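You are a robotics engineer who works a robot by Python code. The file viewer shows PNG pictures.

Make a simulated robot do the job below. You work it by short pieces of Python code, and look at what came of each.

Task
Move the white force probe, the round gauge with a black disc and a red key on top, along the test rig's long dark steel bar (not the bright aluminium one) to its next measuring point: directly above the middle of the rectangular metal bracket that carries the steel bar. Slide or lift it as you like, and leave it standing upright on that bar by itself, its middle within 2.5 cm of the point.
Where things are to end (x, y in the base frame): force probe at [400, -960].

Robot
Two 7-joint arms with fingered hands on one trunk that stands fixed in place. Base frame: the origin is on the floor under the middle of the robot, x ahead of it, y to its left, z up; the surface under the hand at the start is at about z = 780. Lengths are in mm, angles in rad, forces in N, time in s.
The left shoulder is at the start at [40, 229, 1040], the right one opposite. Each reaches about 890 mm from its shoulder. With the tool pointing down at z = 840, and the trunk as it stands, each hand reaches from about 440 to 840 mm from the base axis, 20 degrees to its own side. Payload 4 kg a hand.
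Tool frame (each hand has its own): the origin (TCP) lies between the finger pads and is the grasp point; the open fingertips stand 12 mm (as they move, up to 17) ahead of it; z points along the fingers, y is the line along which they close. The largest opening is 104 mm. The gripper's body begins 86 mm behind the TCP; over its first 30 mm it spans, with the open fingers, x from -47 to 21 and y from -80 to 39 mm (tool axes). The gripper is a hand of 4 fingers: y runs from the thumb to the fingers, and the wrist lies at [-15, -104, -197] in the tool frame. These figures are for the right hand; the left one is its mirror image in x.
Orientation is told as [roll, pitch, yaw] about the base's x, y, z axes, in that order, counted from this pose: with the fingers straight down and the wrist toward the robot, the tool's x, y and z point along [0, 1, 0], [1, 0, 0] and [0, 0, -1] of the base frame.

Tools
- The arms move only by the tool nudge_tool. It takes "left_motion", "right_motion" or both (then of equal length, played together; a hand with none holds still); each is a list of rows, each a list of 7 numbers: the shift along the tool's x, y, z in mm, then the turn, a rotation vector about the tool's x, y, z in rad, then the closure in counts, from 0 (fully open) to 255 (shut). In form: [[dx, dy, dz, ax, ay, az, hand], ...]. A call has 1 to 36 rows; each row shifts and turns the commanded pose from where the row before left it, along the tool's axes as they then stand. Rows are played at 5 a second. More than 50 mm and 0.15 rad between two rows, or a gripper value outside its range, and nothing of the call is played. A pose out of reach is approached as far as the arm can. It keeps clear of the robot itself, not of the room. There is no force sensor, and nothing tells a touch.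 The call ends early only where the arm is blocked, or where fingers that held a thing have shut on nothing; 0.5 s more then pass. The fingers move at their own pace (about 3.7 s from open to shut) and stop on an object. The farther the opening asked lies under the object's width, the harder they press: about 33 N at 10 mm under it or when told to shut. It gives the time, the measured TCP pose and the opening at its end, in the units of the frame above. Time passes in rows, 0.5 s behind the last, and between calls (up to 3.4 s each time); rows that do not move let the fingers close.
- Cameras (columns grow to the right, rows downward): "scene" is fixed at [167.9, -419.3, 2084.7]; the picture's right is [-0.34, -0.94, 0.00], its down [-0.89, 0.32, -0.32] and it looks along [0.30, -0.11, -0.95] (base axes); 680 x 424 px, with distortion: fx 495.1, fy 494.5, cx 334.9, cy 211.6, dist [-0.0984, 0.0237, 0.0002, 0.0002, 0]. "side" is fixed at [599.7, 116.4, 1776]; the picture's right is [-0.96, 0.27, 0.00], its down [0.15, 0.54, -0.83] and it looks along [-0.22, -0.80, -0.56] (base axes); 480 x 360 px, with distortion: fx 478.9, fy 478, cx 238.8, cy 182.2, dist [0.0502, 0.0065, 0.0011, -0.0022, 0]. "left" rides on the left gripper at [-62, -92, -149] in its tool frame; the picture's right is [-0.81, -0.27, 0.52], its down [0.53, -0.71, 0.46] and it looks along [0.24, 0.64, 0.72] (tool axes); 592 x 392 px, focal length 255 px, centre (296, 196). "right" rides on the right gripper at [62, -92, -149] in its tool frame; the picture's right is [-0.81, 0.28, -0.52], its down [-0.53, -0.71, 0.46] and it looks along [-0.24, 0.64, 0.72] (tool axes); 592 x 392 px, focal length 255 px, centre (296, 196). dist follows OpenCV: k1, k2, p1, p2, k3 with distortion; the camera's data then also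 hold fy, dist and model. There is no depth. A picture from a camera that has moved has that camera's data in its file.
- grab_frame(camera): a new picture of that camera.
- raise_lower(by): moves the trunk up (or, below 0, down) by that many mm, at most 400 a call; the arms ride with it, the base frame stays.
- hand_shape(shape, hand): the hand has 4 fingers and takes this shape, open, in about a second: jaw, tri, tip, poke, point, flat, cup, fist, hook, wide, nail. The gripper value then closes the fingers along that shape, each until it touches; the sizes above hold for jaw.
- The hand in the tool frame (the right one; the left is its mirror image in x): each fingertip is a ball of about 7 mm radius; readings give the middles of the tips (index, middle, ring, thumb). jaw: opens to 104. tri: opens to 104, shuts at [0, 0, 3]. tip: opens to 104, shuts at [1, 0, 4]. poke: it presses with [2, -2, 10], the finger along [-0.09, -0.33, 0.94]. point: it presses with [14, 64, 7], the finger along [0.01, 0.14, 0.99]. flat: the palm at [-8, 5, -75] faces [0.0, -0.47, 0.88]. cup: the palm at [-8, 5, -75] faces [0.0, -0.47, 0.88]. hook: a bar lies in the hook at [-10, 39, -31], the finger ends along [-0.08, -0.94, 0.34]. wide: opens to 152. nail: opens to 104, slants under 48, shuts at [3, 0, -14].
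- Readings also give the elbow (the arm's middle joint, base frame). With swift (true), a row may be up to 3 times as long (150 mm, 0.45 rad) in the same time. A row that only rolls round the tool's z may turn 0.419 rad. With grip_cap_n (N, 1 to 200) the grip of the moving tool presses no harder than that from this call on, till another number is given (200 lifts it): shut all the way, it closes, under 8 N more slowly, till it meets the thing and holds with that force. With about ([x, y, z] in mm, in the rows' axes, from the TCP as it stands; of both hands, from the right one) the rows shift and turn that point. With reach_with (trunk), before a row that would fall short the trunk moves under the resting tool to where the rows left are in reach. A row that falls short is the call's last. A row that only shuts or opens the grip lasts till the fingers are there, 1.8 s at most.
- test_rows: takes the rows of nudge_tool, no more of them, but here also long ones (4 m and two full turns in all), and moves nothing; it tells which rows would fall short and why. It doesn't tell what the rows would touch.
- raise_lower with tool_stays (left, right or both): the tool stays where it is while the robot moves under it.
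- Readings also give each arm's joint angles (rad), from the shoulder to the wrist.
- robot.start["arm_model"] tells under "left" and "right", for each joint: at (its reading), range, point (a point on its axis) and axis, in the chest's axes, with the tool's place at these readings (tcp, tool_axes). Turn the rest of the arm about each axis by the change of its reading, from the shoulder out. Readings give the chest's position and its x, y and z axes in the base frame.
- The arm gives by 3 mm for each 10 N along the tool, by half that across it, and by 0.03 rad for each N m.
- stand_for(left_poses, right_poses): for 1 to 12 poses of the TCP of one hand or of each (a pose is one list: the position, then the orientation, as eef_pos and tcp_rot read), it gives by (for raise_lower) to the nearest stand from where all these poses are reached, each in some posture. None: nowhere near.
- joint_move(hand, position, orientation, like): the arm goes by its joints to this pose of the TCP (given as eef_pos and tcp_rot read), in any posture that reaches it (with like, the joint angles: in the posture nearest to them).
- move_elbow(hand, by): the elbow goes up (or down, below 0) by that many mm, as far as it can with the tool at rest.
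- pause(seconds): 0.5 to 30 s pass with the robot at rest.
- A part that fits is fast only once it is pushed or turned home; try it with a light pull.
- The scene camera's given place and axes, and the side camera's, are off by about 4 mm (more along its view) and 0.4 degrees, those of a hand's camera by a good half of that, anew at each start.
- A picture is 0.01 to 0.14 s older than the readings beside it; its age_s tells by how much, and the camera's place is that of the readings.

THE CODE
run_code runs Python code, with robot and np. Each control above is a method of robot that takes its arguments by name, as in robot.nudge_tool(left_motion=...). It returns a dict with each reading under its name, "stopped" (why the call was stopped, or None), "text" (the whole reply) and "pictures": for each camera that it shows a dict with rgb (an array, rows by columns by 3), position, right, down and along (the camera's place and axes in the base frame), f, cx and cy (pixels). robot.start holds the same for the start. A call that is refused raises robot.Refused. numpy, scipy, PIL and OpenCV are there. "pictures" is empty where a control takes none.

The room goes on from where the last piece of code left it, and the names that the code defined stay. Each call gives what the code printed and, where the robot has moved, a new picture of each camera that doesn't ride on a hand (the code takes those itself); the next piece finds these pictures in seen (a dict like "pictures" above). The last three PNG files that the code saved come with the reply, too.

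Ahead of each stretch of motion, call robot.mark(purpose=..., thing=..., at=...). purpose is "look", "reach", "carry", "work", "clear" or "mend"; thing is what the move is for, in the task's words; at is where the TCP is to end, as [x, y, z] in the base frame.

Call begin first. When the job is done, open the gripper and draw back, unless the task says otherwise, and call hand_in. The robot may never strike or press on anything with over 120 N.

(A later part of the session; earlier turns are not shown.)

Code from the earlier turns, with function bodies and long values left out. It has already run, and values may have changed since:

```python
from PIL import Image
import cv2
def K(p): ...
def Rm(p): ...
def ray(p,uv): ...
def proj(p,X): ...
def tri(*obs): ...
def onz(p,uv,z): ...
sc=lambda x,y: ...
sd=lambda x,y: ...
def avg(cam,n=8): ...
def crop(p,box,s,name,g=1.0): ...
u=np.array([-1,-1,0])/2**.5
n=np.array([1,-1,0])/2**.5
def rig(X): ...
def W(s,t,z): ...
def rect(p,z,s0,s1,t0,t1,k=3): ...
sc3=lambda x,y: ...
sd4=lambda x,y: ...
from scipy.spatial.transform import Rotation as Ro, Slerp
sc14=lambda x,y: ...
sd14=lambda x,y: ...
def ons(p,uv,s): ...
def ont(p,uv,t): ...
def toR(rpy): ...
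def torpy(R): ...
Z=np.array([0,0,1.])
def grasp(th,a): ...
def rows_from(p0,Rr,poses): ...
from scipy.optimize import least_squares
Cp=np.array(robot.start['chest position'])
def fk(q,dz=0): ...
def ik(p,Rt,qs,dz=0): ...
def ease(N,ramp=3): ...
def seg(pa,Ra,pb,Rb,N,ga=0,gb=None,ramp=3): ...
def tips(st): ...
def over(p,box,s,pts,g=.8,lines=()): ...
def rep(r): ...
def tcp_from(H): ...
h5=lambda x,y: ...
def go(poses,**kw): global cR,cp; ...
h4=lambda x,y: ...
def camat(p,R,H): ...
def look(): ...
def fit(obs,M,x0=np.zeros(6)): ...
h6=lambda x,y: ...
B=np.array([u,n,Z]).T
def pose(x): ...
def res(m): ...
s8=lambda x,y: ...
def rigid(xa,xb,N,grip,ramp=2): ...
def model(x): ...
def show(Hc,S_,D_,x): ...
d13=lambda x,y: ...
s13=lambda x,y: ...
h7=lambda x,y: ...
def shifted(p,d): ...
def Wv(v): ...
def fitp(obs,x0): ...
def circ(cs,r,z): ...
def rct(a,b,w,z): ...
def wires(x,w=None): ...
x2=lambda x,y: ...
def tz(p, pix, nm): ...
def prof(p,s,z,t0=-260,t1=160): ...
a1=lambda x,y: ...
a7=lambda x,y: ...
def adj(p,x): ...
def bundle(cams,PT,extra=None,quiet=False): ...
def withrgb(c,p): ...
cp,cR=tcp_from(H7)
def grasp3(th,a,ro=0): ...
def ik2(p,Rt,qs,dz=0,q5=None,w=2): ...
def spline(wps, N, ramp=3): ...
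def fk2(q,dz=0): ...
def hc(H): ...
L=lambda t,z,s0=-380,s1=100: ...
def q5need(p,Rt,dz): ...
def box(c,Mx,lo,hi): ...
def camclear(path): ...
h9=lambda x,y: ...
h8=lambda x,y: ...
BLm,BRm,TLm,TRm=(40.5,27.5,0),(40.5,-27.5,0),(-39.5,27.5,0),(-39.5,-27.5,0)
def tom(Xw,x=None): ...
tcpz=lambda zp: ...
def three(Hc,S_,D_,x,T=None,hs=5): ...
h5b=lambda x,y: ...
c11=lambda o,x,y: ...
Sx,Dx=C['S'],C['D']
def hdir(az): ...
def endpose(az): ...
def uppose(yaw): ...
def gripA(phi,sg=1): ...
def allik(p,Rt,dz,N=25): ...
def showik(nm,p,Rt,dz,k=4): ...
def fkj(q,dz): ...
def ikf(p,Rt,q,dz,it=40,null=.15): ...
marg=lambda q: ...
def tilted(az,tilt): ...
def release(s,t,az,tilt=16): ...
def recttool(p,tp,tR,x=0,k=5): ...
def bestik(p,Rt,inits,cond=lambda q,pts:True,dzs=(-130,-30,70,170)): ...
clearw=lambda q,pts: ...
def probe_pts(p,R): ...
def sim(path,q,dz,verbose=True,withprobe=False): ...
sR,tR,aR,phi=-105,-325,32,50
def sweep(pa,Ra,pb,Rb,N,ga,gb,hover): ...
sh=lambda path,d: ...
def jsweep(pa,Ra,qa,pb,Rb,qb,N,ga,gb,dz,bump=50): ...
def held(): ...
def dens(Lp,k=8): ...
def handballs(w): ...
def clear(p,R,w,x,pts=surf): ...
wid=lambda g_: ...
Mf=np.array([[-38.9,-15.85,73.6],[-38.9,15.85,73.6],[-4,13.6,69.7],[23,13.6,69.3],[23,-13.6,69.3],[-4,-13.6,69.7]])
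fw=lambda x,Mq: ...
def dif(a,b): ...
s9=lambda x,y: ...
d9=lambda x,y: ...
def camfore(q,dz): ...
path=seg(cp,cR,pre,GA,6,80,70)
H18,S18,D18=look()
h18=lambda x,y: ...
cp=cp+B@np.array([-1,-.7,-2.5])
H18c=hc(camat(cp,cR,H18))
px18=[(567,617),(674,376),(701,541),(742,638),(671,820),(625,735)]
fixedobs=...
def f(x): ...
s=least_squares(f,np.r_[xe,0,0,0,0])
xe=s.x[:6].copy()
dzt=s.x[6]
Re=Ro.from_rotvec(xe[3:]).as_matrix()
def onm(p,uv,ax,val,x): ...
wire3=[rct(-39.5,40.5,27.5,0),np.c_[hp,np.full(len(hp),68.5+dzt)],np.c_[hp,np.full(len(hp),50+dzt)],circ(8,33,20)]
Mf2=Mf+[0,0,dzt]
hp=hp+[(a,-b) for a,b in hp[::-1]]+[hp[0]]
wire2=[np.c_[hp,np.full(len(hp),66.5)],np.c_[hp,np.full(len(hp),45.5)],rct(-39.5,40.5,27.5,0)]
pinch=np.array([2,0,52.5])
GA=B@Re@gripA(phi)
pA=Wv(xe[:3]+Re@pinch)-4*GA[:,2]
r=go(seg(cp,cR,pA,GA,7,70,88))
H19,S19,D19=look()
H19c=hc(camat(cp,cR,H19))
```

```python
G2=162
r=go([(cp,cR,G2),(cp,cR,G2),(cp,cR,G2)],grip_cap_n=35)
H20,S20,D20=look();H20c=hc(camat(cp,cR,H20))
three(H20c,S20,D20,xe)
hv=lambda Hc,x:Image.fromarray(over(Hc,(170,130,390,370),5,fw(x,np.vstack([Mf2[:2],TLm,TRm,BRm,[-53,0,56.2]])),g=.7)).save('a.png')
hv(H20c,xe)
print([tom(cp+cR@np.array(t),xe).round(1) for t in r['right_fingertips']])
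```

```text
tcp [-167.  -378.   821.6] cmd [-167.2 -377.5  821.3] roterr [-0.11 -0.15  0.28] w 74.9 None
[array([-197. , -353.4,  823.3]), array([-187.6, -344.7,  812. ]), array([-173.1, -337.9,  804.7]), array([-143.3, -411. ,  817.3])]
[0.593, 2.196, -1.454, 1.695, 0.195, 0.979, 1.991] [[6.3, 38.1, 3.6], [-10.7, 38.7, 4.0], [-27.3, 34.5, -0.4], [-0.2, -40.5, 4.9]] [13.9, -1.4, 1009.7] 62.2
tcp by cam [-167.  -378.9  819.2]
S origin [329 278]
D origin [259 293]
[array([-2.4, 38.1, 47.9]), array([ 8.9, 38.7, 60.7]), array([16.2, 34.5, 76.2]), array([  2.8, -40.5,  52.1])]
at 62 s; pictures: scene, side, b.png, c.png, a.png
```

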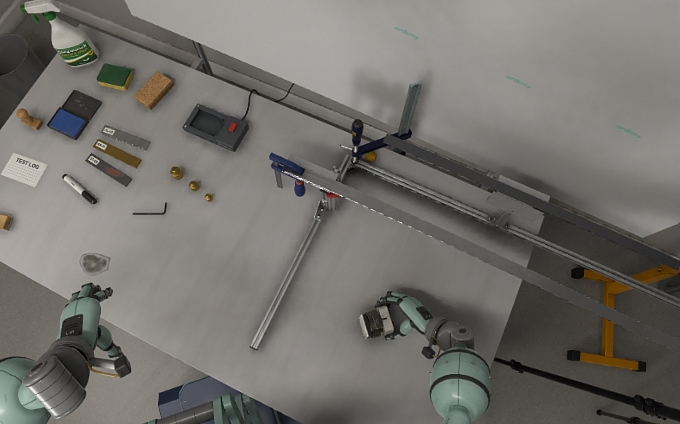

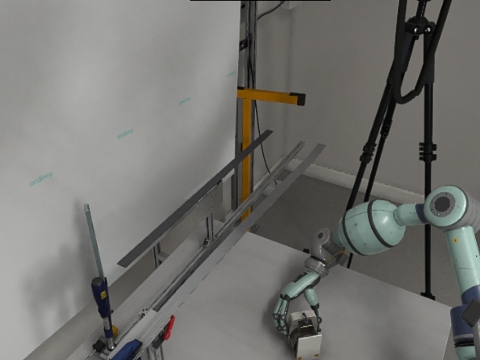

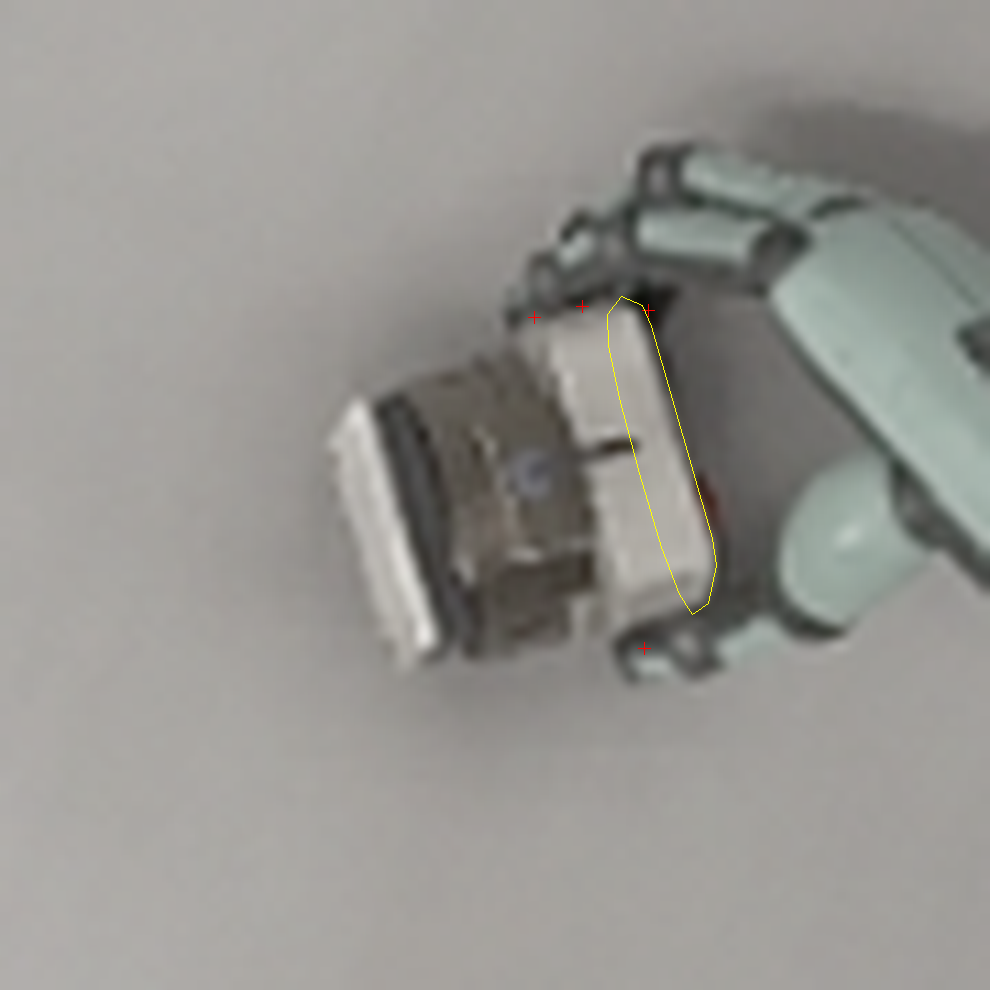

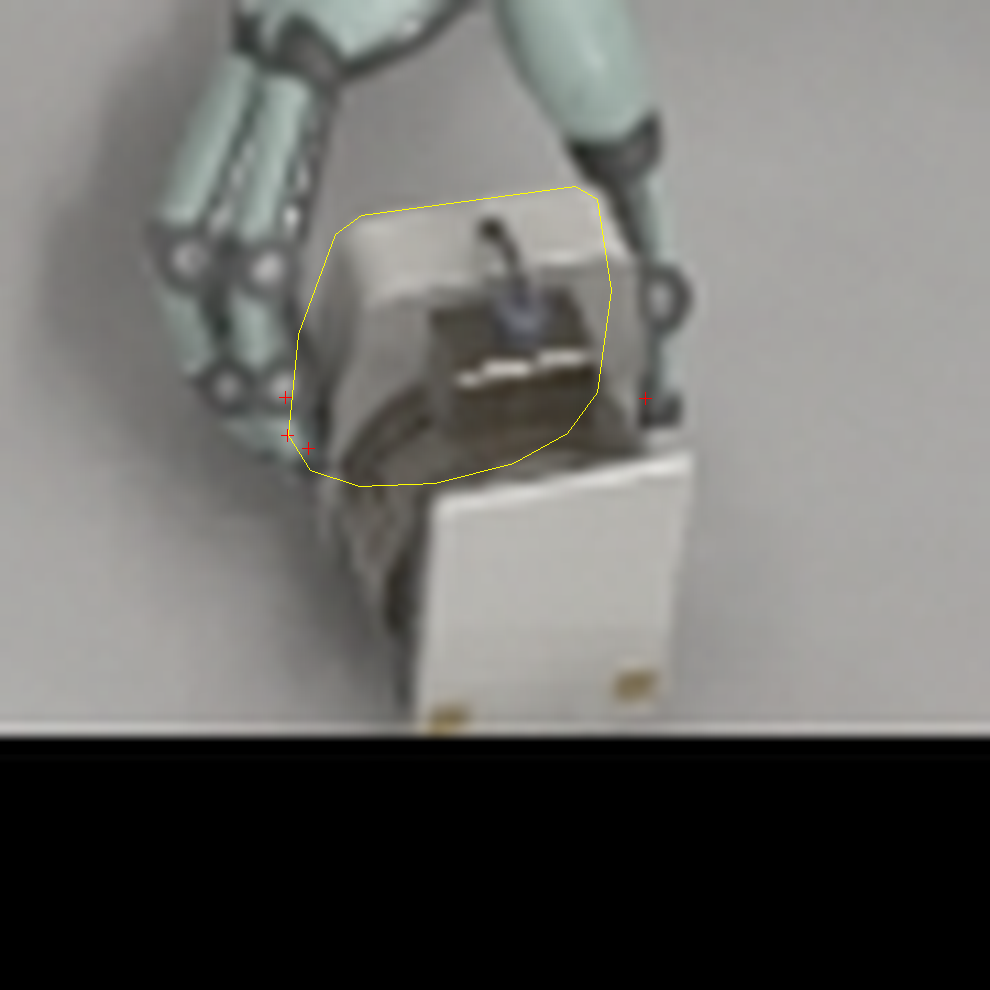

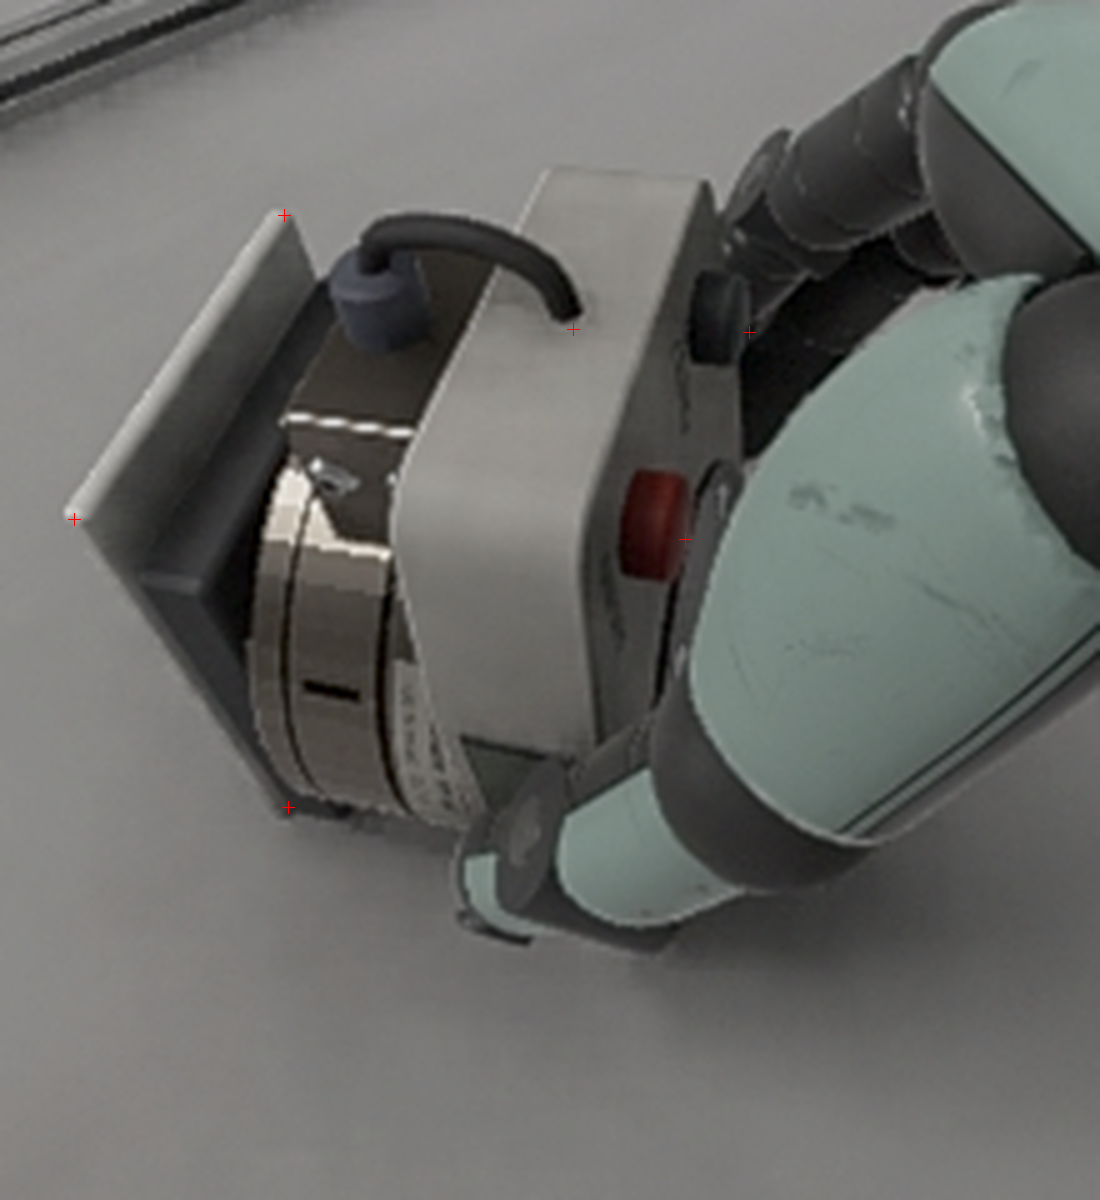

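```python
hh=lambda x,y:(170+(x+.5)/5-.5,130+(y+.5)/5-.5)
# in-hand pose by tracking textured points from the picture before closing
trk={'red':((-39,-15.85,69),(657,535)),'grey':((-39,15.85,69),(728,326)),'cab':((-53,0.5,56.2),(578,318)),'TR':((-39.5,-27.5,2),(86,520)),'TL':((-39.5,27.5,2),(295,212)),'conn':((-58,0,35),(386,270)),'blk':((-46.5,-14.5,25),(295,422)),'mark':((-14,-25,25),(338,692)),'disp':((-15,-34.5,46.7),(468,748)),'pad':((-27,-25,11),(205,586))}
ax_of={'red':2,'grey':2,'cab':0,'TR':0,'TL':0,'conn':0,'blk':0,'mark':1,'disp':1,'pad':0}
TM={}
for k,(m,uv) in trk.items():
    o,v=ray(H19c,hh(*uv));Xw=fw(xe,np.array([m],float))[0];TM[k]=tom(o+v*((Xw-o)@v),xe)
def up5(H):
    a=over(H,(150,110,410,390),5,[],g=.7).astype(np.float32);return a
ref5=up5(H19)
def inhand(H,rad=45,hw=34):
    im=up5(H);Hc=hc(camat(cp,cR,H));ob=[]
    for k,(m,(x,y)) in trk.items():
        x+=100;y+=100;T=ref5[y-hw:y+hw,x-hw:x+hw];Wn=im[y-hw-rad:y+hw+rad,x-hw-rad:x+hw+rad]
        sc_=cv2.matchTemplate(Wn,T,cv2.TM_CCOEFF_NORMED);_,v,_,l=cv2.minMaxLoc(sc_);dx,dy=l[0]-rad,l[1]-rad
        print(k,dx,dy,round(v,2),end='; ')
        if v>.6: ob.append((TM[k],hh(x-100+dx,y-100+dy)))
    R0_=GA.T@B@Re;p0_=GA.T@(Wv(xe[:3])-pA)
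    def pr_(x):
        Rd=Ro.from_rotvec(x[3:]).as_matrix();return p0_+R0_@(x[:3]+pinch-Rd@pinch),R0_@Rd
    def f(x):
        p,R=pr_(x);return np.concatenate([proj(Hc,cp+cR@(p+R@m))[0]-uv for m,uv in ob])
    s=least_squares(f,np.zeros(6),loss='soft_l1',f_scale=.4)
    print('\nshift at the pinch',s.x[:3],'turn',np.degrees(s.x[3:]),'rms',np.sqrt(np.mean(s.fun**2)).round(2));return pr_(s.x)
ptP,RtP=inhand(H20)
Ppts=np.vstack([rct(-39.5,40.5,27.5,0),circ(8,33,20),circ(8,33,45),wire2[0],wire2[1]])
def tool_for(foot,Rp):
    Rt=Rp@RtP.T;return foot-Rt@ptP,Rt
pU,RU=tool_for(W(-95,-285,832),uppose(25))
pathU=[(cp+3*Z,cR,G2),(cp+10*Z,cR,G2)]+spline([(cp+10*Z,cR,G2),(cp+42*Z+12*n+8*u,Slerp([0,1],Ro.from_matrix([cR,RU]))(.25).as_matrix(),G2),(pU,RU,G2)],17)
qU=sim(pathU,r['right_joint angles'],-30,withprobe=True)
for yaw in (0,5,10,15):
    pF,RF=tool_for(W(0,0,1005),uppose(yaw))
    car=spline([(pU+215*Z,RU,G2),(pF-90*n-25*u+38*Z,RF,G2),(pF+14*Z,RF,G2)],12)+[(pF,RF,G2),(pF+5*n,RF,G2),(pF+10*n,RF,G2),(pF+15*n,RF,G2)]
    print(yaw,sim(car[:-3],qU,185,False),robot.test_rows(right_motion=rows_from(cp,cR,pathU+sh(car,215)))['text'][:150])
```

```text
red -7 -9 0.96; grey -12 -11 0.87; cab -11 -7 0.99; TR -11 2 0.98; TL -15 0 0.99; conn -11 -4 0.99; blk -10 -3 0.87; mark -8 -2 0.98; disp -5 -5 0.97; pad -9 0 0.99; 
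shift at the pinch [-0.53  0.33 -1.37] turn [-1.29  0.06 -0.02] rms 0.14
0 [-167. -378.  824.] [ 0.58  2.21 -1.45  1.7   0.2   0.99  2.01] 0.0 elb [  13. -633. 1165.] wr [   6. -370.  964.] 914 891 low 783 overrail 0
1 [-167. -378.  831.] [ 0.57  2.23 -1.43  1.7   0.2   1.    2.02] 0.0 elb [  12. -635. 1169.] wr [   6. -370.  972.] 921 898 low 790 overrail 0
2 [-167. -377.  834.] [ 0.56  2.24 -1.42  1.72  0.19  0.97  2.01] 0.0 elb [  10. -638. 1174.] wr [   4. -372.  978.] 928 904 low 791 overrail 0
3 [-166. -376.  840.] [ 0.54  2.28 -1.39  1.76  0.18  0.92  2.02] 0.0 elb [   5. -645. 1187.] wr [  -3. -377.  993.] 943 916 low 794 overrail 0
4 [-164. -373.  849.] [ 0.51  2.35 -1.35  1.81  0.15  0.84  2.02] 0.0 elb [  -3. -655. 1206.] wr [ -15. -385. 1014.] 965 935 low 798 overrail 0
5 [-162. -369.  858.] [ 0.47  2.41 -1.3   1.87  0.13  0.75  2.02] 0.0 elb [ -14. -666. 1224.] wr [ -28. -394. 1035.] 986 953 low 802 overrail 0
6 [-159. -365.  864.] [ 0.44  2.47 -1.27  1.92  0.1   0.65  2.03] 0.0 elb [ -25. -674. 1240.] wr [ -43. -402. 1051.] 1002 967 low 803 overrail 0
7 [-156. -360.  868.] [ 0.4   2.51 -1.24  1.98  0.08  0.55  2.03] 0.0 elb [ -37. -680. 1255.] wr [ -58. -411. 1062.] 1014 976 low 803 overrail 0
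8 [-152. -355.  871.] [ 0.37  2.55 -1.21  2.03  0.04  0.44  2.04] 7.3 elb [ -48. -681. 1265.] wr [ -73. -418. 1070.] 1024 984 low 804 overrail 0
9 [-147. -349.  875.] [ 0.33  2.55 -1.18  2.08 -0.01  0.33  2.07] 28.5 elb [ -55. -674. 1268.] wr [ -88. -426. 1076.] 1031 990 low 805 overrail 0
10 [-142. -343.  878.] [ 0.29  2.55 -1.15  2.12 -0.07  0.22  2.12] 49.4 elb [ -64. -666. 1272.] wr [-103. -432. 1079.] 1035 993 low 807 overrail 0
11 [-137. -336.  881.] [ 0.23  2.55 -1.13  2.17 -0.11  0.1   2.15] 71.2 elb [ -76. -654. 1275.] wr [-117. -437. 1079.] 1037 994 low 809 overrail 0
12 [-131. -328.  883.] [ 0.15  2.55 -1.11  2.21 -0.1  -0.02  2.15] 93.5 elb [ -90. -640. 1278.] wr [-131. -442. 1076.] 1036 993 low 812 overrail 0
13 [-124. -320.  885.] [ 0.08  2.55 -1.09  2.25 -0.   -0.15  2.06] 110.4 elb [-104. -626. 1280.] wr [-143. -445. 1070.] 1030 989 low 816 overrail 0
14 [-117. -312.  887.] [ 0.05  2.55 -1.07  2.28  0.17 -0.28  1.87] 109.8 elb [-112. -619. 1280.] wr [-155. -446. 1061.] 1020 983 low 820 overrail 0
15 [-109. -303.  888.] [ 0.08  2.55 -1.03  2.28  0.35 -0.44  1.62] 78.6 elb [-108. -624. 1281.] wr [-165. -446. 1049.] 1006 976 low 824 overrail 0
16 [-102. -294.  888.] [ 0.14  2.55 -1.01  2.28  0.44 -0.61  1.43] 31.1 elb [ -97. -635. 1280.] wr [-173. -445. 1037.] 991 967 low 828 overrail 0
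17 [ -97. -288.  888.] [ 0.16  2.55 -1.    2.28  0.44 -0.71  1.38] 3.5 elb [ -92. -640. 1280.] wr [-177. -443. 1028.] 981 960 low 831 overrail 0
18 [ -95. -286.  888.] [ 0.17  2.53 -0.99  2.28  0.44 -0.76  1.35] 0.0 elb [ -88. -638. 1276.] wr [-178. -442. 1024.] 977 957 low 832 overrail 0
0 [-1.13  2.11  0.09  0.35  1.85 -0.67  0.12] right hand would fall short: row 13, 14, 15, 16, 17, 18, 30, 31, 33, 34, 35 (row 13: joint 2, 7 at its end (1 is at the shoulder); short by 8.0 mm and
5 [-1.13  2.08  0.07  0.49  1.69 -0.59  0.17] right hand would fall short: row 13, 14, 15, 16, 17, 18, 30, 31, 33, 34, 35 (row 13: joint 2, 7 at its end (1 is at the shoulder); short by 8.0 mm and
10 [-1.04  2.05 -0.04  0.62  1.61 -0.5   0.21] right hand would fall short: row 13, 14, 15, 16, 17, 18, 31, 33, 34, 35 (row 13: joint 2, 7 at its end (1 is at the shoulder); short by 8.0 mm and 0.1
15 [-0.93  2.05 -0.17  0.71  1.61 -0.4   0.2 ] right hand would fall short: row 13, 14, 15, 16, 17, 18, 34, 35 (row 13: joint 2, 7 at its end (1 is at the shoulder); short by 8.0 mm and 0.105 rad;
at 62 s; pictures: scene, side
```

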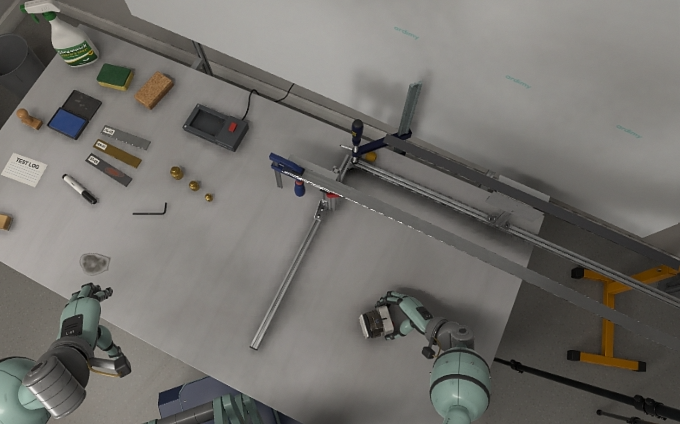

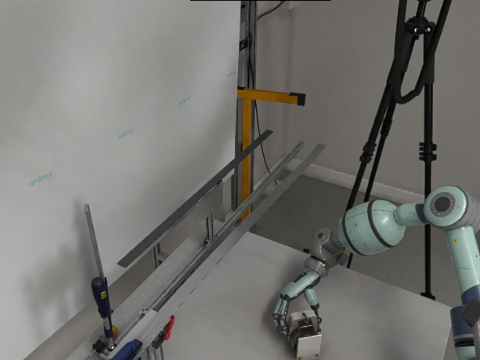

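```python
pL=cp+40*Z
for rise,(s_,t_),yU,yF in [(190,(-60,-200),25,15),(190,(-40,-170),30,15),(190,(-20,-200),35,15),(190,(-40,-120),30,15),(190,(-40,-120),20,12),(160,(-40,-120),30,15)]:
    pU,RU=tool_for(W(s_,t_,1040),uppose(yU));pF,RF=tool_for(W(0,0,1005),uppose(yF))
    Rm_=Slerp([0,1],Ro.from_matrix([cR,RU]))(.35).as_matrix()
    pM=(pL+rise*Z)*.5+pU*.5;pM[2]=1085
    car=spline([(pL+rise*Z,cR,G2),(pM,Rm_,G2),(pU,RU,G2),(pF+14*Z,RF,G2)],24)+[(pF,RF,G2),(pF+5*n,RF,G2),(pF+10*n,RF,G2)]
    q=np.array(r['right_joint angles']);ms=[]
    for p in [(pL+rise*Z,cR,0)]+car[:-2]:
        q=sim([p],q,rise-30,False);ms.append(q)
    ms=np.array(ms)
    print(rise,s_,t_,yU,yF,q,'max q2',ms[:,1].max().round(2),'min|q6|',np.abs(ms[:,5]).min().round(2),'step',np.abs(np.diff(ms,axis=0)).max().round(2),robot.test_rows(right_motion=rows_from(cp,cR,[(pL,cR,G2)]+sh(car,rise)))['text'][:150])
```

```text
190 -60 -200 25 15 [-1.13  2.35 -0.98  0.71  0.61  0.24  2.16] max q2 2.55 min|q6| 0.02 step 0.22 right hand would fall short: row 22, 23, 24, 25, 27, 28 (row 22: joint 3, 7 at its end (1 is at the shoulder); short by 16.0 mm and 0.017 rad; another
190 -40 -170 30 15 [-1.13  2.34 -0.93  0.71  0.42  0.23  2.27] max q2 2.53 min|q6| 0.03 step 0.21 every row is in reach
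right fingertips at the last pose, as now bent (base frame): [[440.0, -985.0, 867.0], [436.0, -995.0, 880.0], [428.0, -999.0, 89
190 -20 -200 35 15 [-1.13  2.34 -0.94  0.71  0.47  0.23  2.24] max q2 2.49 min|q6| 0.02 step 0.22 every row is in reach
right fingertips at the last pose, as now bent (base frame): [[440.0, -985.0, 867.0], [436.0, -994.0, 880.0], [428.0, -998.0, 89
190 -40 -120 30 15 [-1.13  2.33 -0.9   0.71  0.33  0.22  2.33] max q2 2.46 min|q6| 0.01 step 0.2 every row is in reach
right fingertips at the last pose, as now bent (base frame): [[440.0, -985.0, 867.0], [435.0, -995.0, 880.0], [428.0, -999.0, 89
190 -40 -120 20 12 [-1.13  2.34 -0.93  0.67  0.25  0.27  2.5 ] max q2 2.55 min|q6| 0.02 step 0.2 right hand would fall short: row 28 (row 28: joint 1, 7 at its end (1 is at the shoulder); short by 6.0 mm and 0.0 rad; another posture of the arm rea
160 -40 -120 30 15 [-1.06  2.33 -0.92  0.7   0.25  0.27  2.37] max q2 2.51 min|q6| 0.0 step 0.2 every row is in reach
right fingertips at the last pose, as now bent (base frame): [[440.0, -985.0, 897.0], [435.0, -994.0, 910.0], [428.0, -998.0, 92
at 62 s; pictures: scene, side
```

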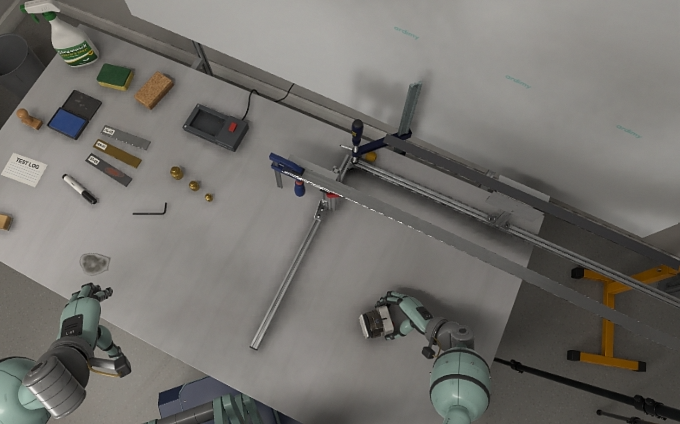

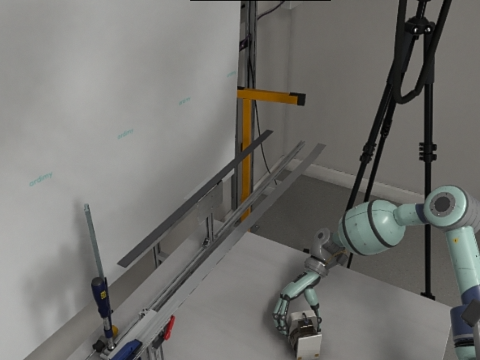

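```python
rise=185;dzF=rise-30
pF,RF=tool_for(W(0,0,1005),uppose(7))
qF,e,_=ikf(pF,RF,np.array([1.2,1.3,-.6,.6,.63,-.9,-.54]),dzF,null=0);print(qF,e)
pU,RU=tool_for(W(-25,-130,1045),uppose(12))
qa=sim([(pL,cR,0)],r['right_joint angles'],-30,False)
for qi in ([1.2,1.6,-.9,1.4,.6,-1.1,0],[1.5,1.6,-1.4,1.4,.9,-1.1,0],[1.0,1.6,-1.,1.4,.6,-1.1,0.3]):
    qb,e,pts=ikf(pU,RU,np.array(qi),dzF,null=0);print(qb,e,rig(pts[3]))
    jp=jsweep(pL+rise*Z,cR,qa,pU,RU,qb,20,G2,G2,dzF,bump=0)
    for p,R,_ in jp[1::3]: print('   ',rig(p).round(),'probe up',(R@RtP)[:,2]@B,'s-axis',(R@RtP)[:,0]@B,'low',probe_pts(p,R)[:,2].min().round())
    fin=spline([(pU,RU,G2),(pF+14*Z,RF,G2)],6)+[(pF,RF,G2),(pF+4*n,RF,G2),(pF+8*n,RF,G2),(pF+12*n,RF,G2),(pF+16*n,RF,G2)]
    print(sim(jp+fin[:7],qa,dzF,False),robot.test_rows(right_motion=rows_from(cp,cR,[(pL,cR,G2)]+sh(jp+fin,rise)))['text'][:170])
```

```text
[ 1.21  1.22 -0.7   0.55  0.31 -0.95 -0.21] 4.906957120648479e-13
[ 1.06  1.82 -1.06  1.55  0.69 -1.19  0.24] 2.112748818574607e-13 [   8.7 -562.7 1236.4]
    [-170. -349. 1041.] probe up [0.77 0.63 0.09] s-axis [ 0.01  0.13 -0.99] low 993.0
    [-169. -249. 1040.] probe up [0.8  0.43 0.42] s-axis [ 0.17  0.51 -0.85] low 973.0
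    [-147. -164. 1057.] probe up [0.74 0.13 0.66] s-axis [ 0.41  0.69 -0.6 ] low 983.0
    [-108. -110. 1079.] probe up [ 0.57 -0.14  0.81] s-axis [ 0.67  0.65 -0.36] low 1006.0
    [ -66.  -94. 1094.] probe up [ 0.33 -0.24  0.91] s-axis [ 0.86  0.48 -0.18] low 1026.0
    [ -35. -110. 1100.] probe up [ 0.1  -0.14  0.99] s-axis [ 0.96  0.29 -0.05] low 1038.0
    [ -25. -130. 1101.] probe up [0. 0. 1.] s-axis [0.98 0.21 0.  ] low 1045.0
[-1.04  2.11 -0.13  0.55  1.82 -0.55  0.11] right hand would fall short: row 29, 30, 31, 32 (row 29: joint 1 at its end (1 is at the shoulder); short by 6.0 mm and 0.0 rad; no clear posture reaches the last pose fr
[ 1.5   1.78 -1.38  1.55  0.61 -1.26  0.15] 1.429631042538361e-13 [   9.4 -559.6 1203.3]
    [-168. -349. 1040.] probe up [0.77 0.63 0.09] s-axis [ 0.01  0.14 -0.99] low 991.0
    [-161. -249. 1035.] probe up [0.81 0.41 0.41] s-axis [ 0.16  0.53 -0.83] low 967.0
    [-132. -164. 1048.] probe up [0.76 0.08 0.65] s-axis [ 0.42  0.69 -0.58] low 975.0
    [ -92. -111. 1067.] probe up [ 0.58 -0.18  0.8 ] s-axis [ 0.69  0.64 -0.35] low 994.0
    [ -54.  -95. 1082.] probe up [ 0.32 -0.27  0.91] s-axis [ 0.87  0.46 -0.18] low 1013.0
    [ -30. -111. 1094.] probe up [ 0.09 -0.15  0.98] s-axis [ 0.96  0.28 -0.05] low 1031.0
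    [ -25. -130. 1101.] probe up [0. 0. 1.] s-axis [0.98 0.21 0.  ] low 1045.0
[-1.04  2.03  0.16  0.55  1.52 -0.64  0.13] right hand would fall short: row 30, 31, 32 (row 30: the arm is stretched; short by 5.0 mm and 0.0 rad; no clear posture reaches the last pose from here; with reach_with 
[ 0.99  1.83 -1.02  1.55  0.7  -1.18  0.26] 3.568837220070476e-13 [   8.  -563.1 1242.6]
    [-170. -349. 1042.] probe up [0.77 0.63 0.09] s-axis [ 0.02  0.13 -0.99] low 993.0
    [-170. -249. 1041.] probe up [0.8  0.44 0.42] s-axis [ 0.17  0.5  -0.85] low 973.0
    [-149. -164. 1058.] probe up [0.74 0.13 0.66] s-axis [ 0.41  0.68 -0.6 ] low 984.0
    [-111. -111. 1080.] probe up [ 0.57 -0.13  0.81] s-axis [ 0.67  0.65 -0.36] low 1007.0
    [ -68.  -94. 1096.] probe up [ 0.33 -0.24  0.91] s-axis [ 0.86  0.48 -0.18] low 1027.0
    [ -36. -110. 1101.] probe up [ 0.1  -0.14  0.99] s-axis [ 0.96  0.29 -0.05] low 1039.0
    [ -25. -130. 1101.] probe up [0. 0. 1.] s-axis [0.98 0.21 0.  ] low 1045.0
[-1.04  2.12 -0.17  0.55  1.86 -0.54  0.11] right hand would fall short: row 29, 30, 31, 32 (row 29: joint 1 at its end (1 is at the shoulder); short by 6.0 mm and 0.0 rad; no clear posture reaches the last pose fr
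at 62 s; pictures: scene, side
```

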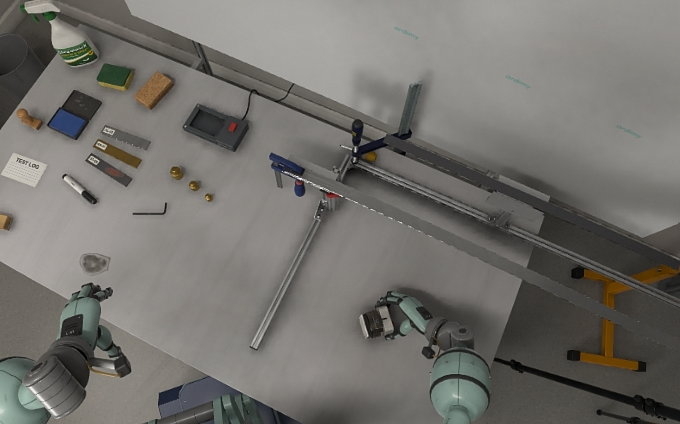

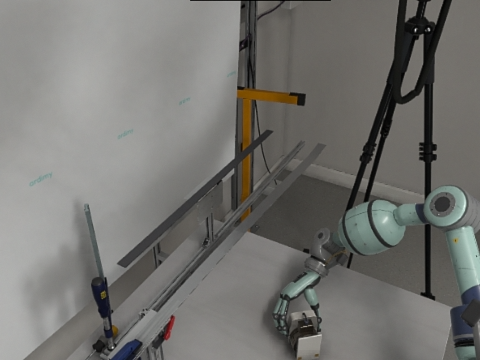

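```python
robot.mark(purpose='carry',thing='force probe',at=pF.round().tolist())
r=go(seg(cp,cR,cp+30*Z,cR,5,G2,ramp=2))
H21,S21,D21=look();H21c=hc(camat(cp,cR,H21))
ptP,RtP=inhand(H21)
three(H21c,S21,D21,held());hv(H21c,held())
print([((np.array(t)-ptP)@RtP).round(1) for t in r['right_fingertips']])
```

```text
tcp [-165.5 -377.2  851.1] cmd [-167.2 -377.5  851.3] roterr [-0.28 -0.19  0.28] w 73.5 None
[array([-195.4, -352.6,  852.8]), array([-186.1, -343.8,  841.6]), array([-171.5, -337. ,  834.3]), array([-141.5, -409.1,  847.5])]
[0.569, 2.248, -1.401, 1.698, 0.194, 1.018, 2.039] [[6.3, 38.1, 3.6], [-10.7, 38.7, 4.0], [-27.3, 34.5, -0.4], [-0.4, -39.9, 3.8]] [14.0, -1.6, 1009.7] 63.5
tcp by cam [-165.7 -376.6  848.8]
red -26 -20 0.93; grey -29 -10 0.72; cab -34 -10 0.99; TR -13 13 0.99; TL -19 15 0.97; conn -31 1 0.98; blk -19 3 0.83; mark -7 5 0.98; disp -7 -4 0.9; pad -11 9 0.98; 
shift at the pinch [ 0.21  0.23 -1.32] turn [-1.48 -3.07 -0.78] rms 0.26
S origin [330 277]
D origin [260 285]
[array([-3.2, 37.9, 50.5]), array([ 8.7, 38.3, 62.7]), array([16.9, 33.8, 77.7]), array([  2.5, -40.2,  53.2])]
at 64 s; pictures: scene, side, b.png, c.png, a.png
```

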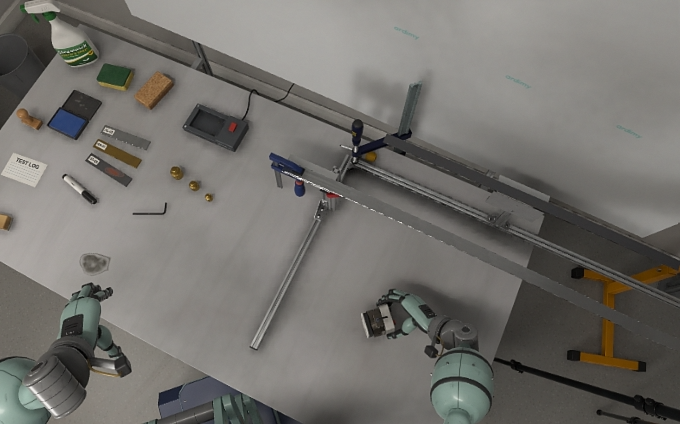

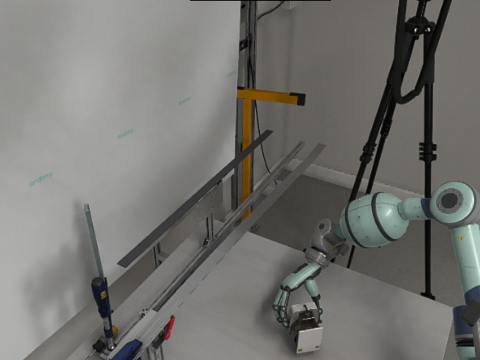

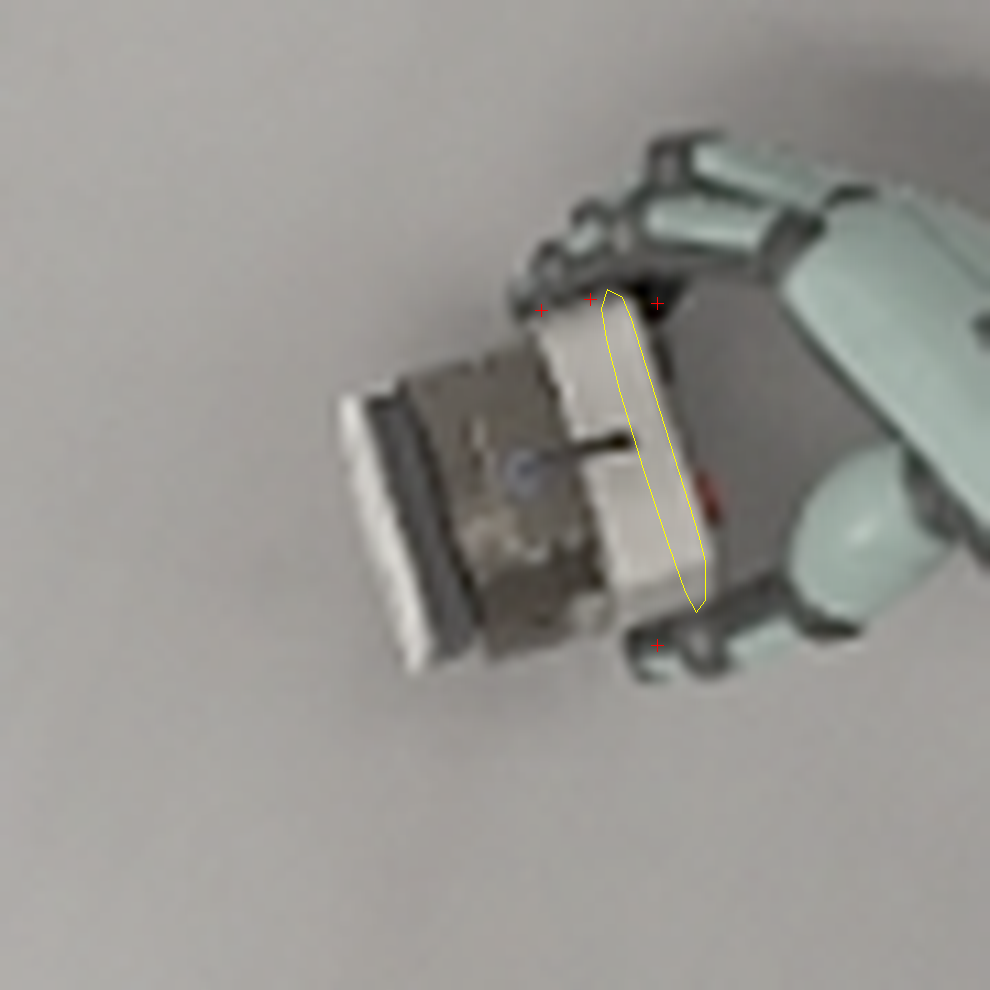

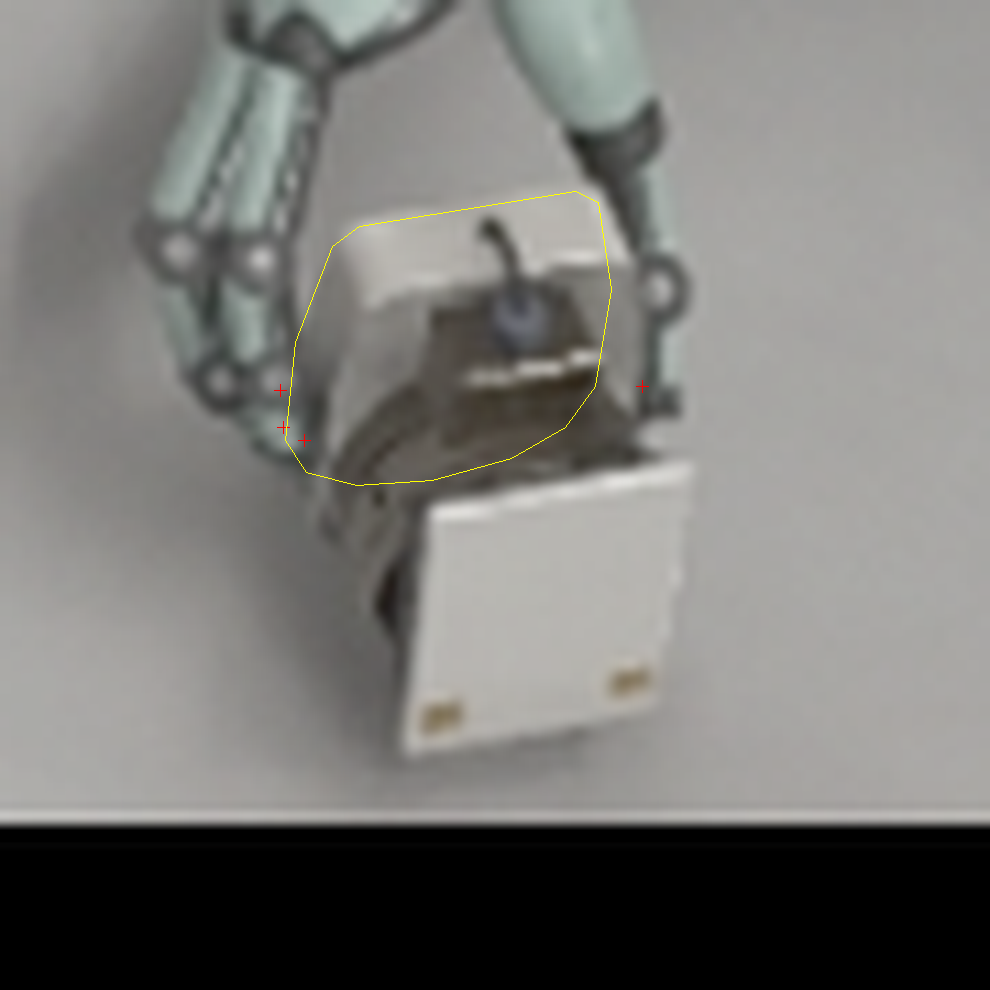

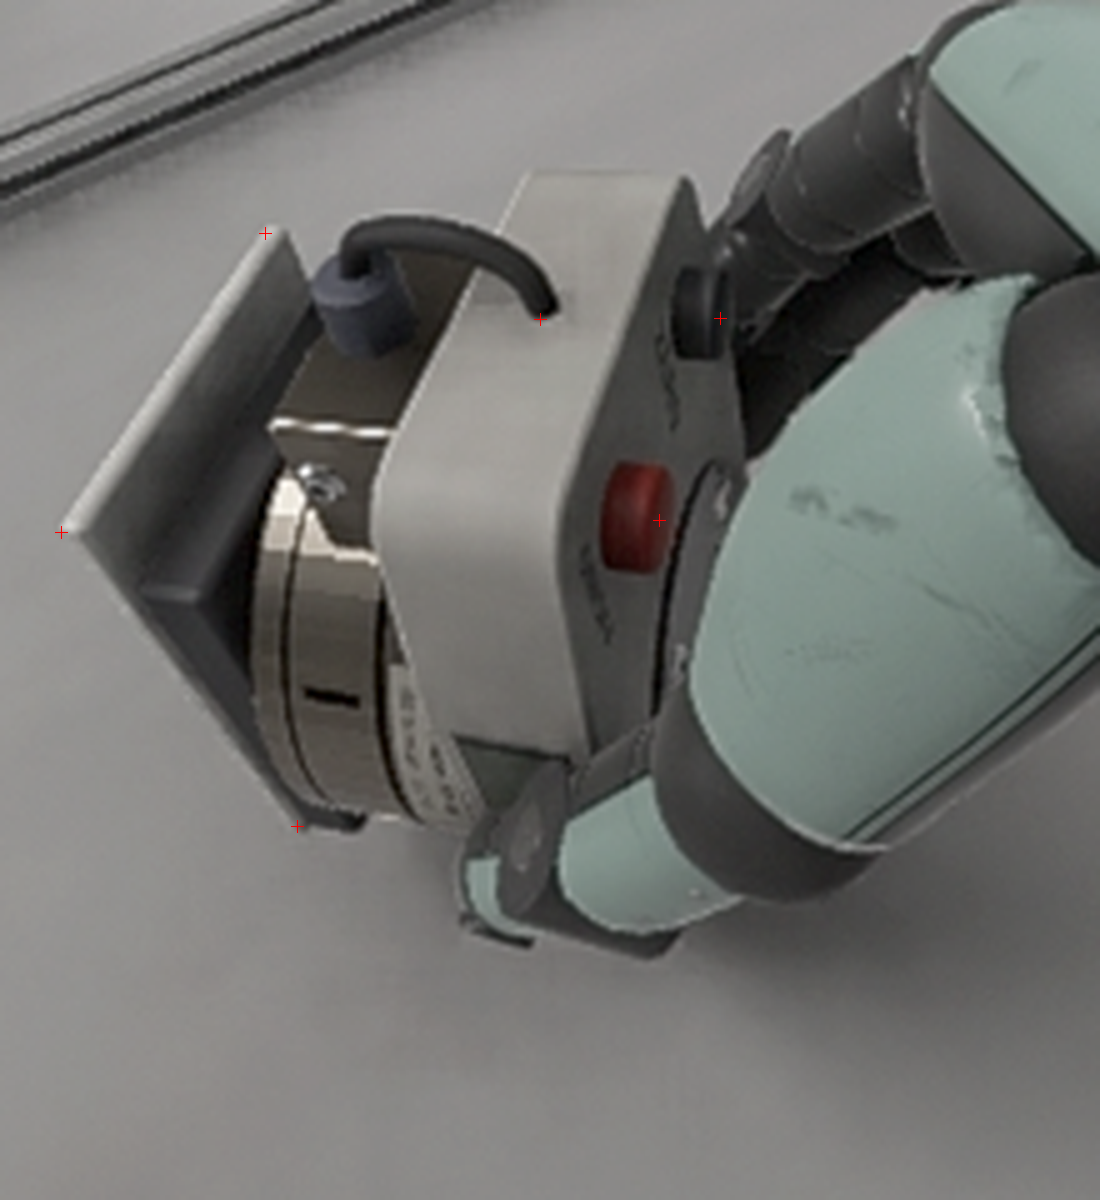

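```python
r=robot.raise_lower(by=215);cp=cp+215*Z;rep(r);print(r['right_joint angles'],r['chest position'],r['time'])
dzF=r['chest position'][2]-Cp[2]
H22,S22,D22=look()
ptP,RtP=inhand(H22,rad=60)
pF,RF=tool_for(W(0,0,1005),uppose(8))
pU,RU=tool_for(W(-25,-135,1050),uppose(12))
qa=np.array(r['right_joint angles'])
qb,e,pts=ikf(pU,RU,np.array([1.5,1.78,-1.38,1.55,.61,-1.26,.15]),dzF,null=0);print(qb,e,rig(pts[3]))
jp=jsweep(cp,cR,qa,pU,RU,qb,22,G2,G2,dzF,bump=0);fs=ease(22,3)
jp=[(p+28*Z*np.sin(np.pi*min(f,1)**.8),R,g_) for (p,R,g_),f in zip(jp,fs)]
sim(jp,qa,dzF,withprobe=True)
fin=spline([(pU,RU,G2),(pF+14*Z,RF,G2)],6)+[(pF,RF,G2),(pF+4*n,RF,G2),(pF+8*n,RF,G2),(pF+12*n,RF,G2)]
print(robot.test_rows(right_motion=rows_from(cp,cR,jp+fin))['text'][:170])
```

```text
tcp [-166.2 -376.3 1064.7] cmd [-167.2 -377.5 1066.3] roterr [-0.21 -0.08  0.28] w 72.1 None
[array([-196.2, -351.6, 1066.3]), array([-186.8, -342.9, 1055.1]), array([-172.3, -336.1, 1047.8]), array([-141.8, -409.3, 1061.3])]
[0.578, 2.25, -1.412, 1.702, 0.19, 1.018, 2.035] [16.7, -0.1, 1225.3] 66.7
tcp by cam [-166.4 -377.  1062. ]
red -28 -19 0.94; grey -31 -13 0.75; cab -37 -9 0.99; TR -16 17 0.99; TL -23 19 0.96; conn -35 3 0.97; blk -24 5 0.94; mark -8 8 0.94; disp -7 -2 0.89; pad -13 13 0.98; 
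shift at the pinch [-0.14 -0.14 -1.22] turn [-1.77 -3.39 -0.72] rms 0.18
[ 1.49  1.81 -1.43  1.57  0.66 -1.2   0.21] 3.8914797710622707e-13 [  16.2 -568.6 1234.1]
0 [-168. -370. 1067.] [ 0.57  2.26 -1.4   1.71  0.19  0.99  2.03] 0.0 elb [  11. -644. 1393.] wr [   6. -369. 1208.] 1157 1135 low 1021 overrail 0
1 [-168. -353. 1068.] [ 0.6   2.25 -1.39  1.7   0.2   0.93  1.99] 0.0 elb [  14. -645. 1389.] wr [   4. -366. 1210.] 1159 1137 low 1017 overrail 0
2 [-168. -325. 1069.] [ 0.65  2.24 -1.38  1.7   0.21  0.84  1.93] 0.0 elb [  20. -647. 1381.] wr [  -0. -362. 1211.] 1160 1140 low 1012 overrail 0
3 [-166. -295. 1072.] [ 0.7   2.22 -1.38  1.69  0.22  0.72  1.85] 0.0 elb [  25. -648. 1371.] wr [  -5. -357. 1213.] 1161 1143 low 1009 overrail 0
4 [-163. -266. 1075.] [ 0.75  2.2  -1.37  1.68  0.22  0.61  1.79] 0.0 elb [  29. -647. 1362.] wr [ -10. -352. 1214.] 1162 1146 low 1008 overrail 0
5 [-157. -238. 1080.] [ 0.79  2.18 -1.36  1.68  0.21  0.5   1.72] 0.0 elb [  33. -646. 1352.] wr [ -16. -347. 1214.] 1162 1149 low 1009 overrail 0
6 [-150. -212. 1085.] [ 0.83  2.16 -1.35  1.67  0.2   0.38  1.66] 0.0 elb [  35. -643. 1344.] wr [ -22. -341. 1215.] 1163 1152 low 1012 overrail 0
7 [-141. -189. 1090.] [ 0.86  2.14 -1.34  1.67  0.18  0.27  1.61] 0.0 elb [  37. -639. 1336.] wr [ -28. -336. 1215.] 1163 1154 low 1016 overrail 0
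8 [-130. -168. 1095.] [ 0.88  2.12 -1.33  1.66  0.16  0.16  1.57] 0.0 elb [  36. -634. 1330.] wr [ -35. -330. 1216.] 1164 1156 low 1020 overrail 0
9 [-119. -150. 1100.] [ 0.87  2.1  -1.31  1.65  0.14  0.05  1.55] 0.0 elb [  35. -629. 1327.] wr [ -43. -324. 1216.] 1165 1158 low 1025 overrail 0
10 [-107. -134. 1103.] [ 0.84  2.08 -1.28  1.64  0.12 -0.06  1.53] 0.0 elb [  31. -622. 1329.] wr [ -50. -318. 1217.] 1165 1160 low 1029 overrail 0
11 [ -95. -122. 1106.] [ 0.77  2.07 -1.23  1.64  0.12 -0.16  1.51] 0.0 elb [  25. -614. 1334.] wr [ -58. -312. 1218.] 1166 1162 low 1033 overrail 0
12 [ -83. -114. 1108.] [ 0.68  2.07 -1.17  1.63  0.14 -0.25  1.5 ] 0.0 elb [  16. -605. 1343.] wr [ -66. -307. 1219.] 1167 1164 low 1036 overrail 0
13 [ -71. -108. 1110.] [ 0.56  2.08 -1.11  1.62  0.18 -0.33  1.47] 0.0 elb [   5. -596. 1354.] wr [ -75. -301. 1221.] 1169 1165 low 1038 overrail 0
14 [ -60. -104. 1110.] [ 0.44  2.09 -1.04  1.61  0.25 -0.4   1.43] 0.0 elb [  -7. -587. 1367.] wr [ -83. -296. 1224.] 1172 1167 low 1040 overrail 0
15 [ -51. -104. 1110.] [ 0.32  2.11 -0.97  1.6   0.34 -0.45  1.39] 0.0 elb [ -22. -578. 1380.] wr [ -92. -290. 1226.] 1175 1168 low 1041 overrail 0
16 [ -42. -107. 1109.] [ 0.19  2.15 -0.92  1.6   0.44 -0.49  1.34] 0.0 elb [ -39. -569. 1394.] wr [-100. -285. 1230.] 1178 1170 low 1043 overrail 0
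17 [ -36. -112. 1108.] [ 0.07  2.19 -0.87  1.59  0.56 -0.51  1.28] 0.0 elb [ -59. -560. 1408.] wr [-109. -281. 1234.] 1183 1172 low 1044 overrail 0
18 [ -30. -119. 1107.] [-0.04  2.24 -0.84  1.58  0.69 -0.51  1.22] 0.0 elb [ -82. -552. 1421.] wr [-117. -276. 1239.] 1188 1175 low 1045 overrail 0
19 [ -27. -127. 1106.] [-0.14  2.3  -0.83  1.58  0.84 -0.5   1.14] 0.0 elb [-106. -545. 1433.] wr [-125. -273. 1244.] 1193 1178 low 1047 overrail 0
20 [ -26. -133. 1106.] [-0.19  2.33 -0.83  1.57  0.94 -0.48  1.08] 0.0 elb [-120. -541. 1439.] wr [-130. -271. 1248.] 1197 1180 low 1049 overrail 0
21 [ -26. -135. 1106.] [-0.21  2.34 -0.83  1.57  0.98 -0.48  1.04] 0.0 elb [-125. -540. 1441.] wr [-132. -270. 1249.] 1198 1181 low 1050 overrail 0
right hand would fall short: row 31, 32 (row 31: the arm is stretched; short by 5.0 mm and 0.0 rad; no clear posture reaches the last pose from here; with reach_with the
at 67 s; pictures: scene, side
```

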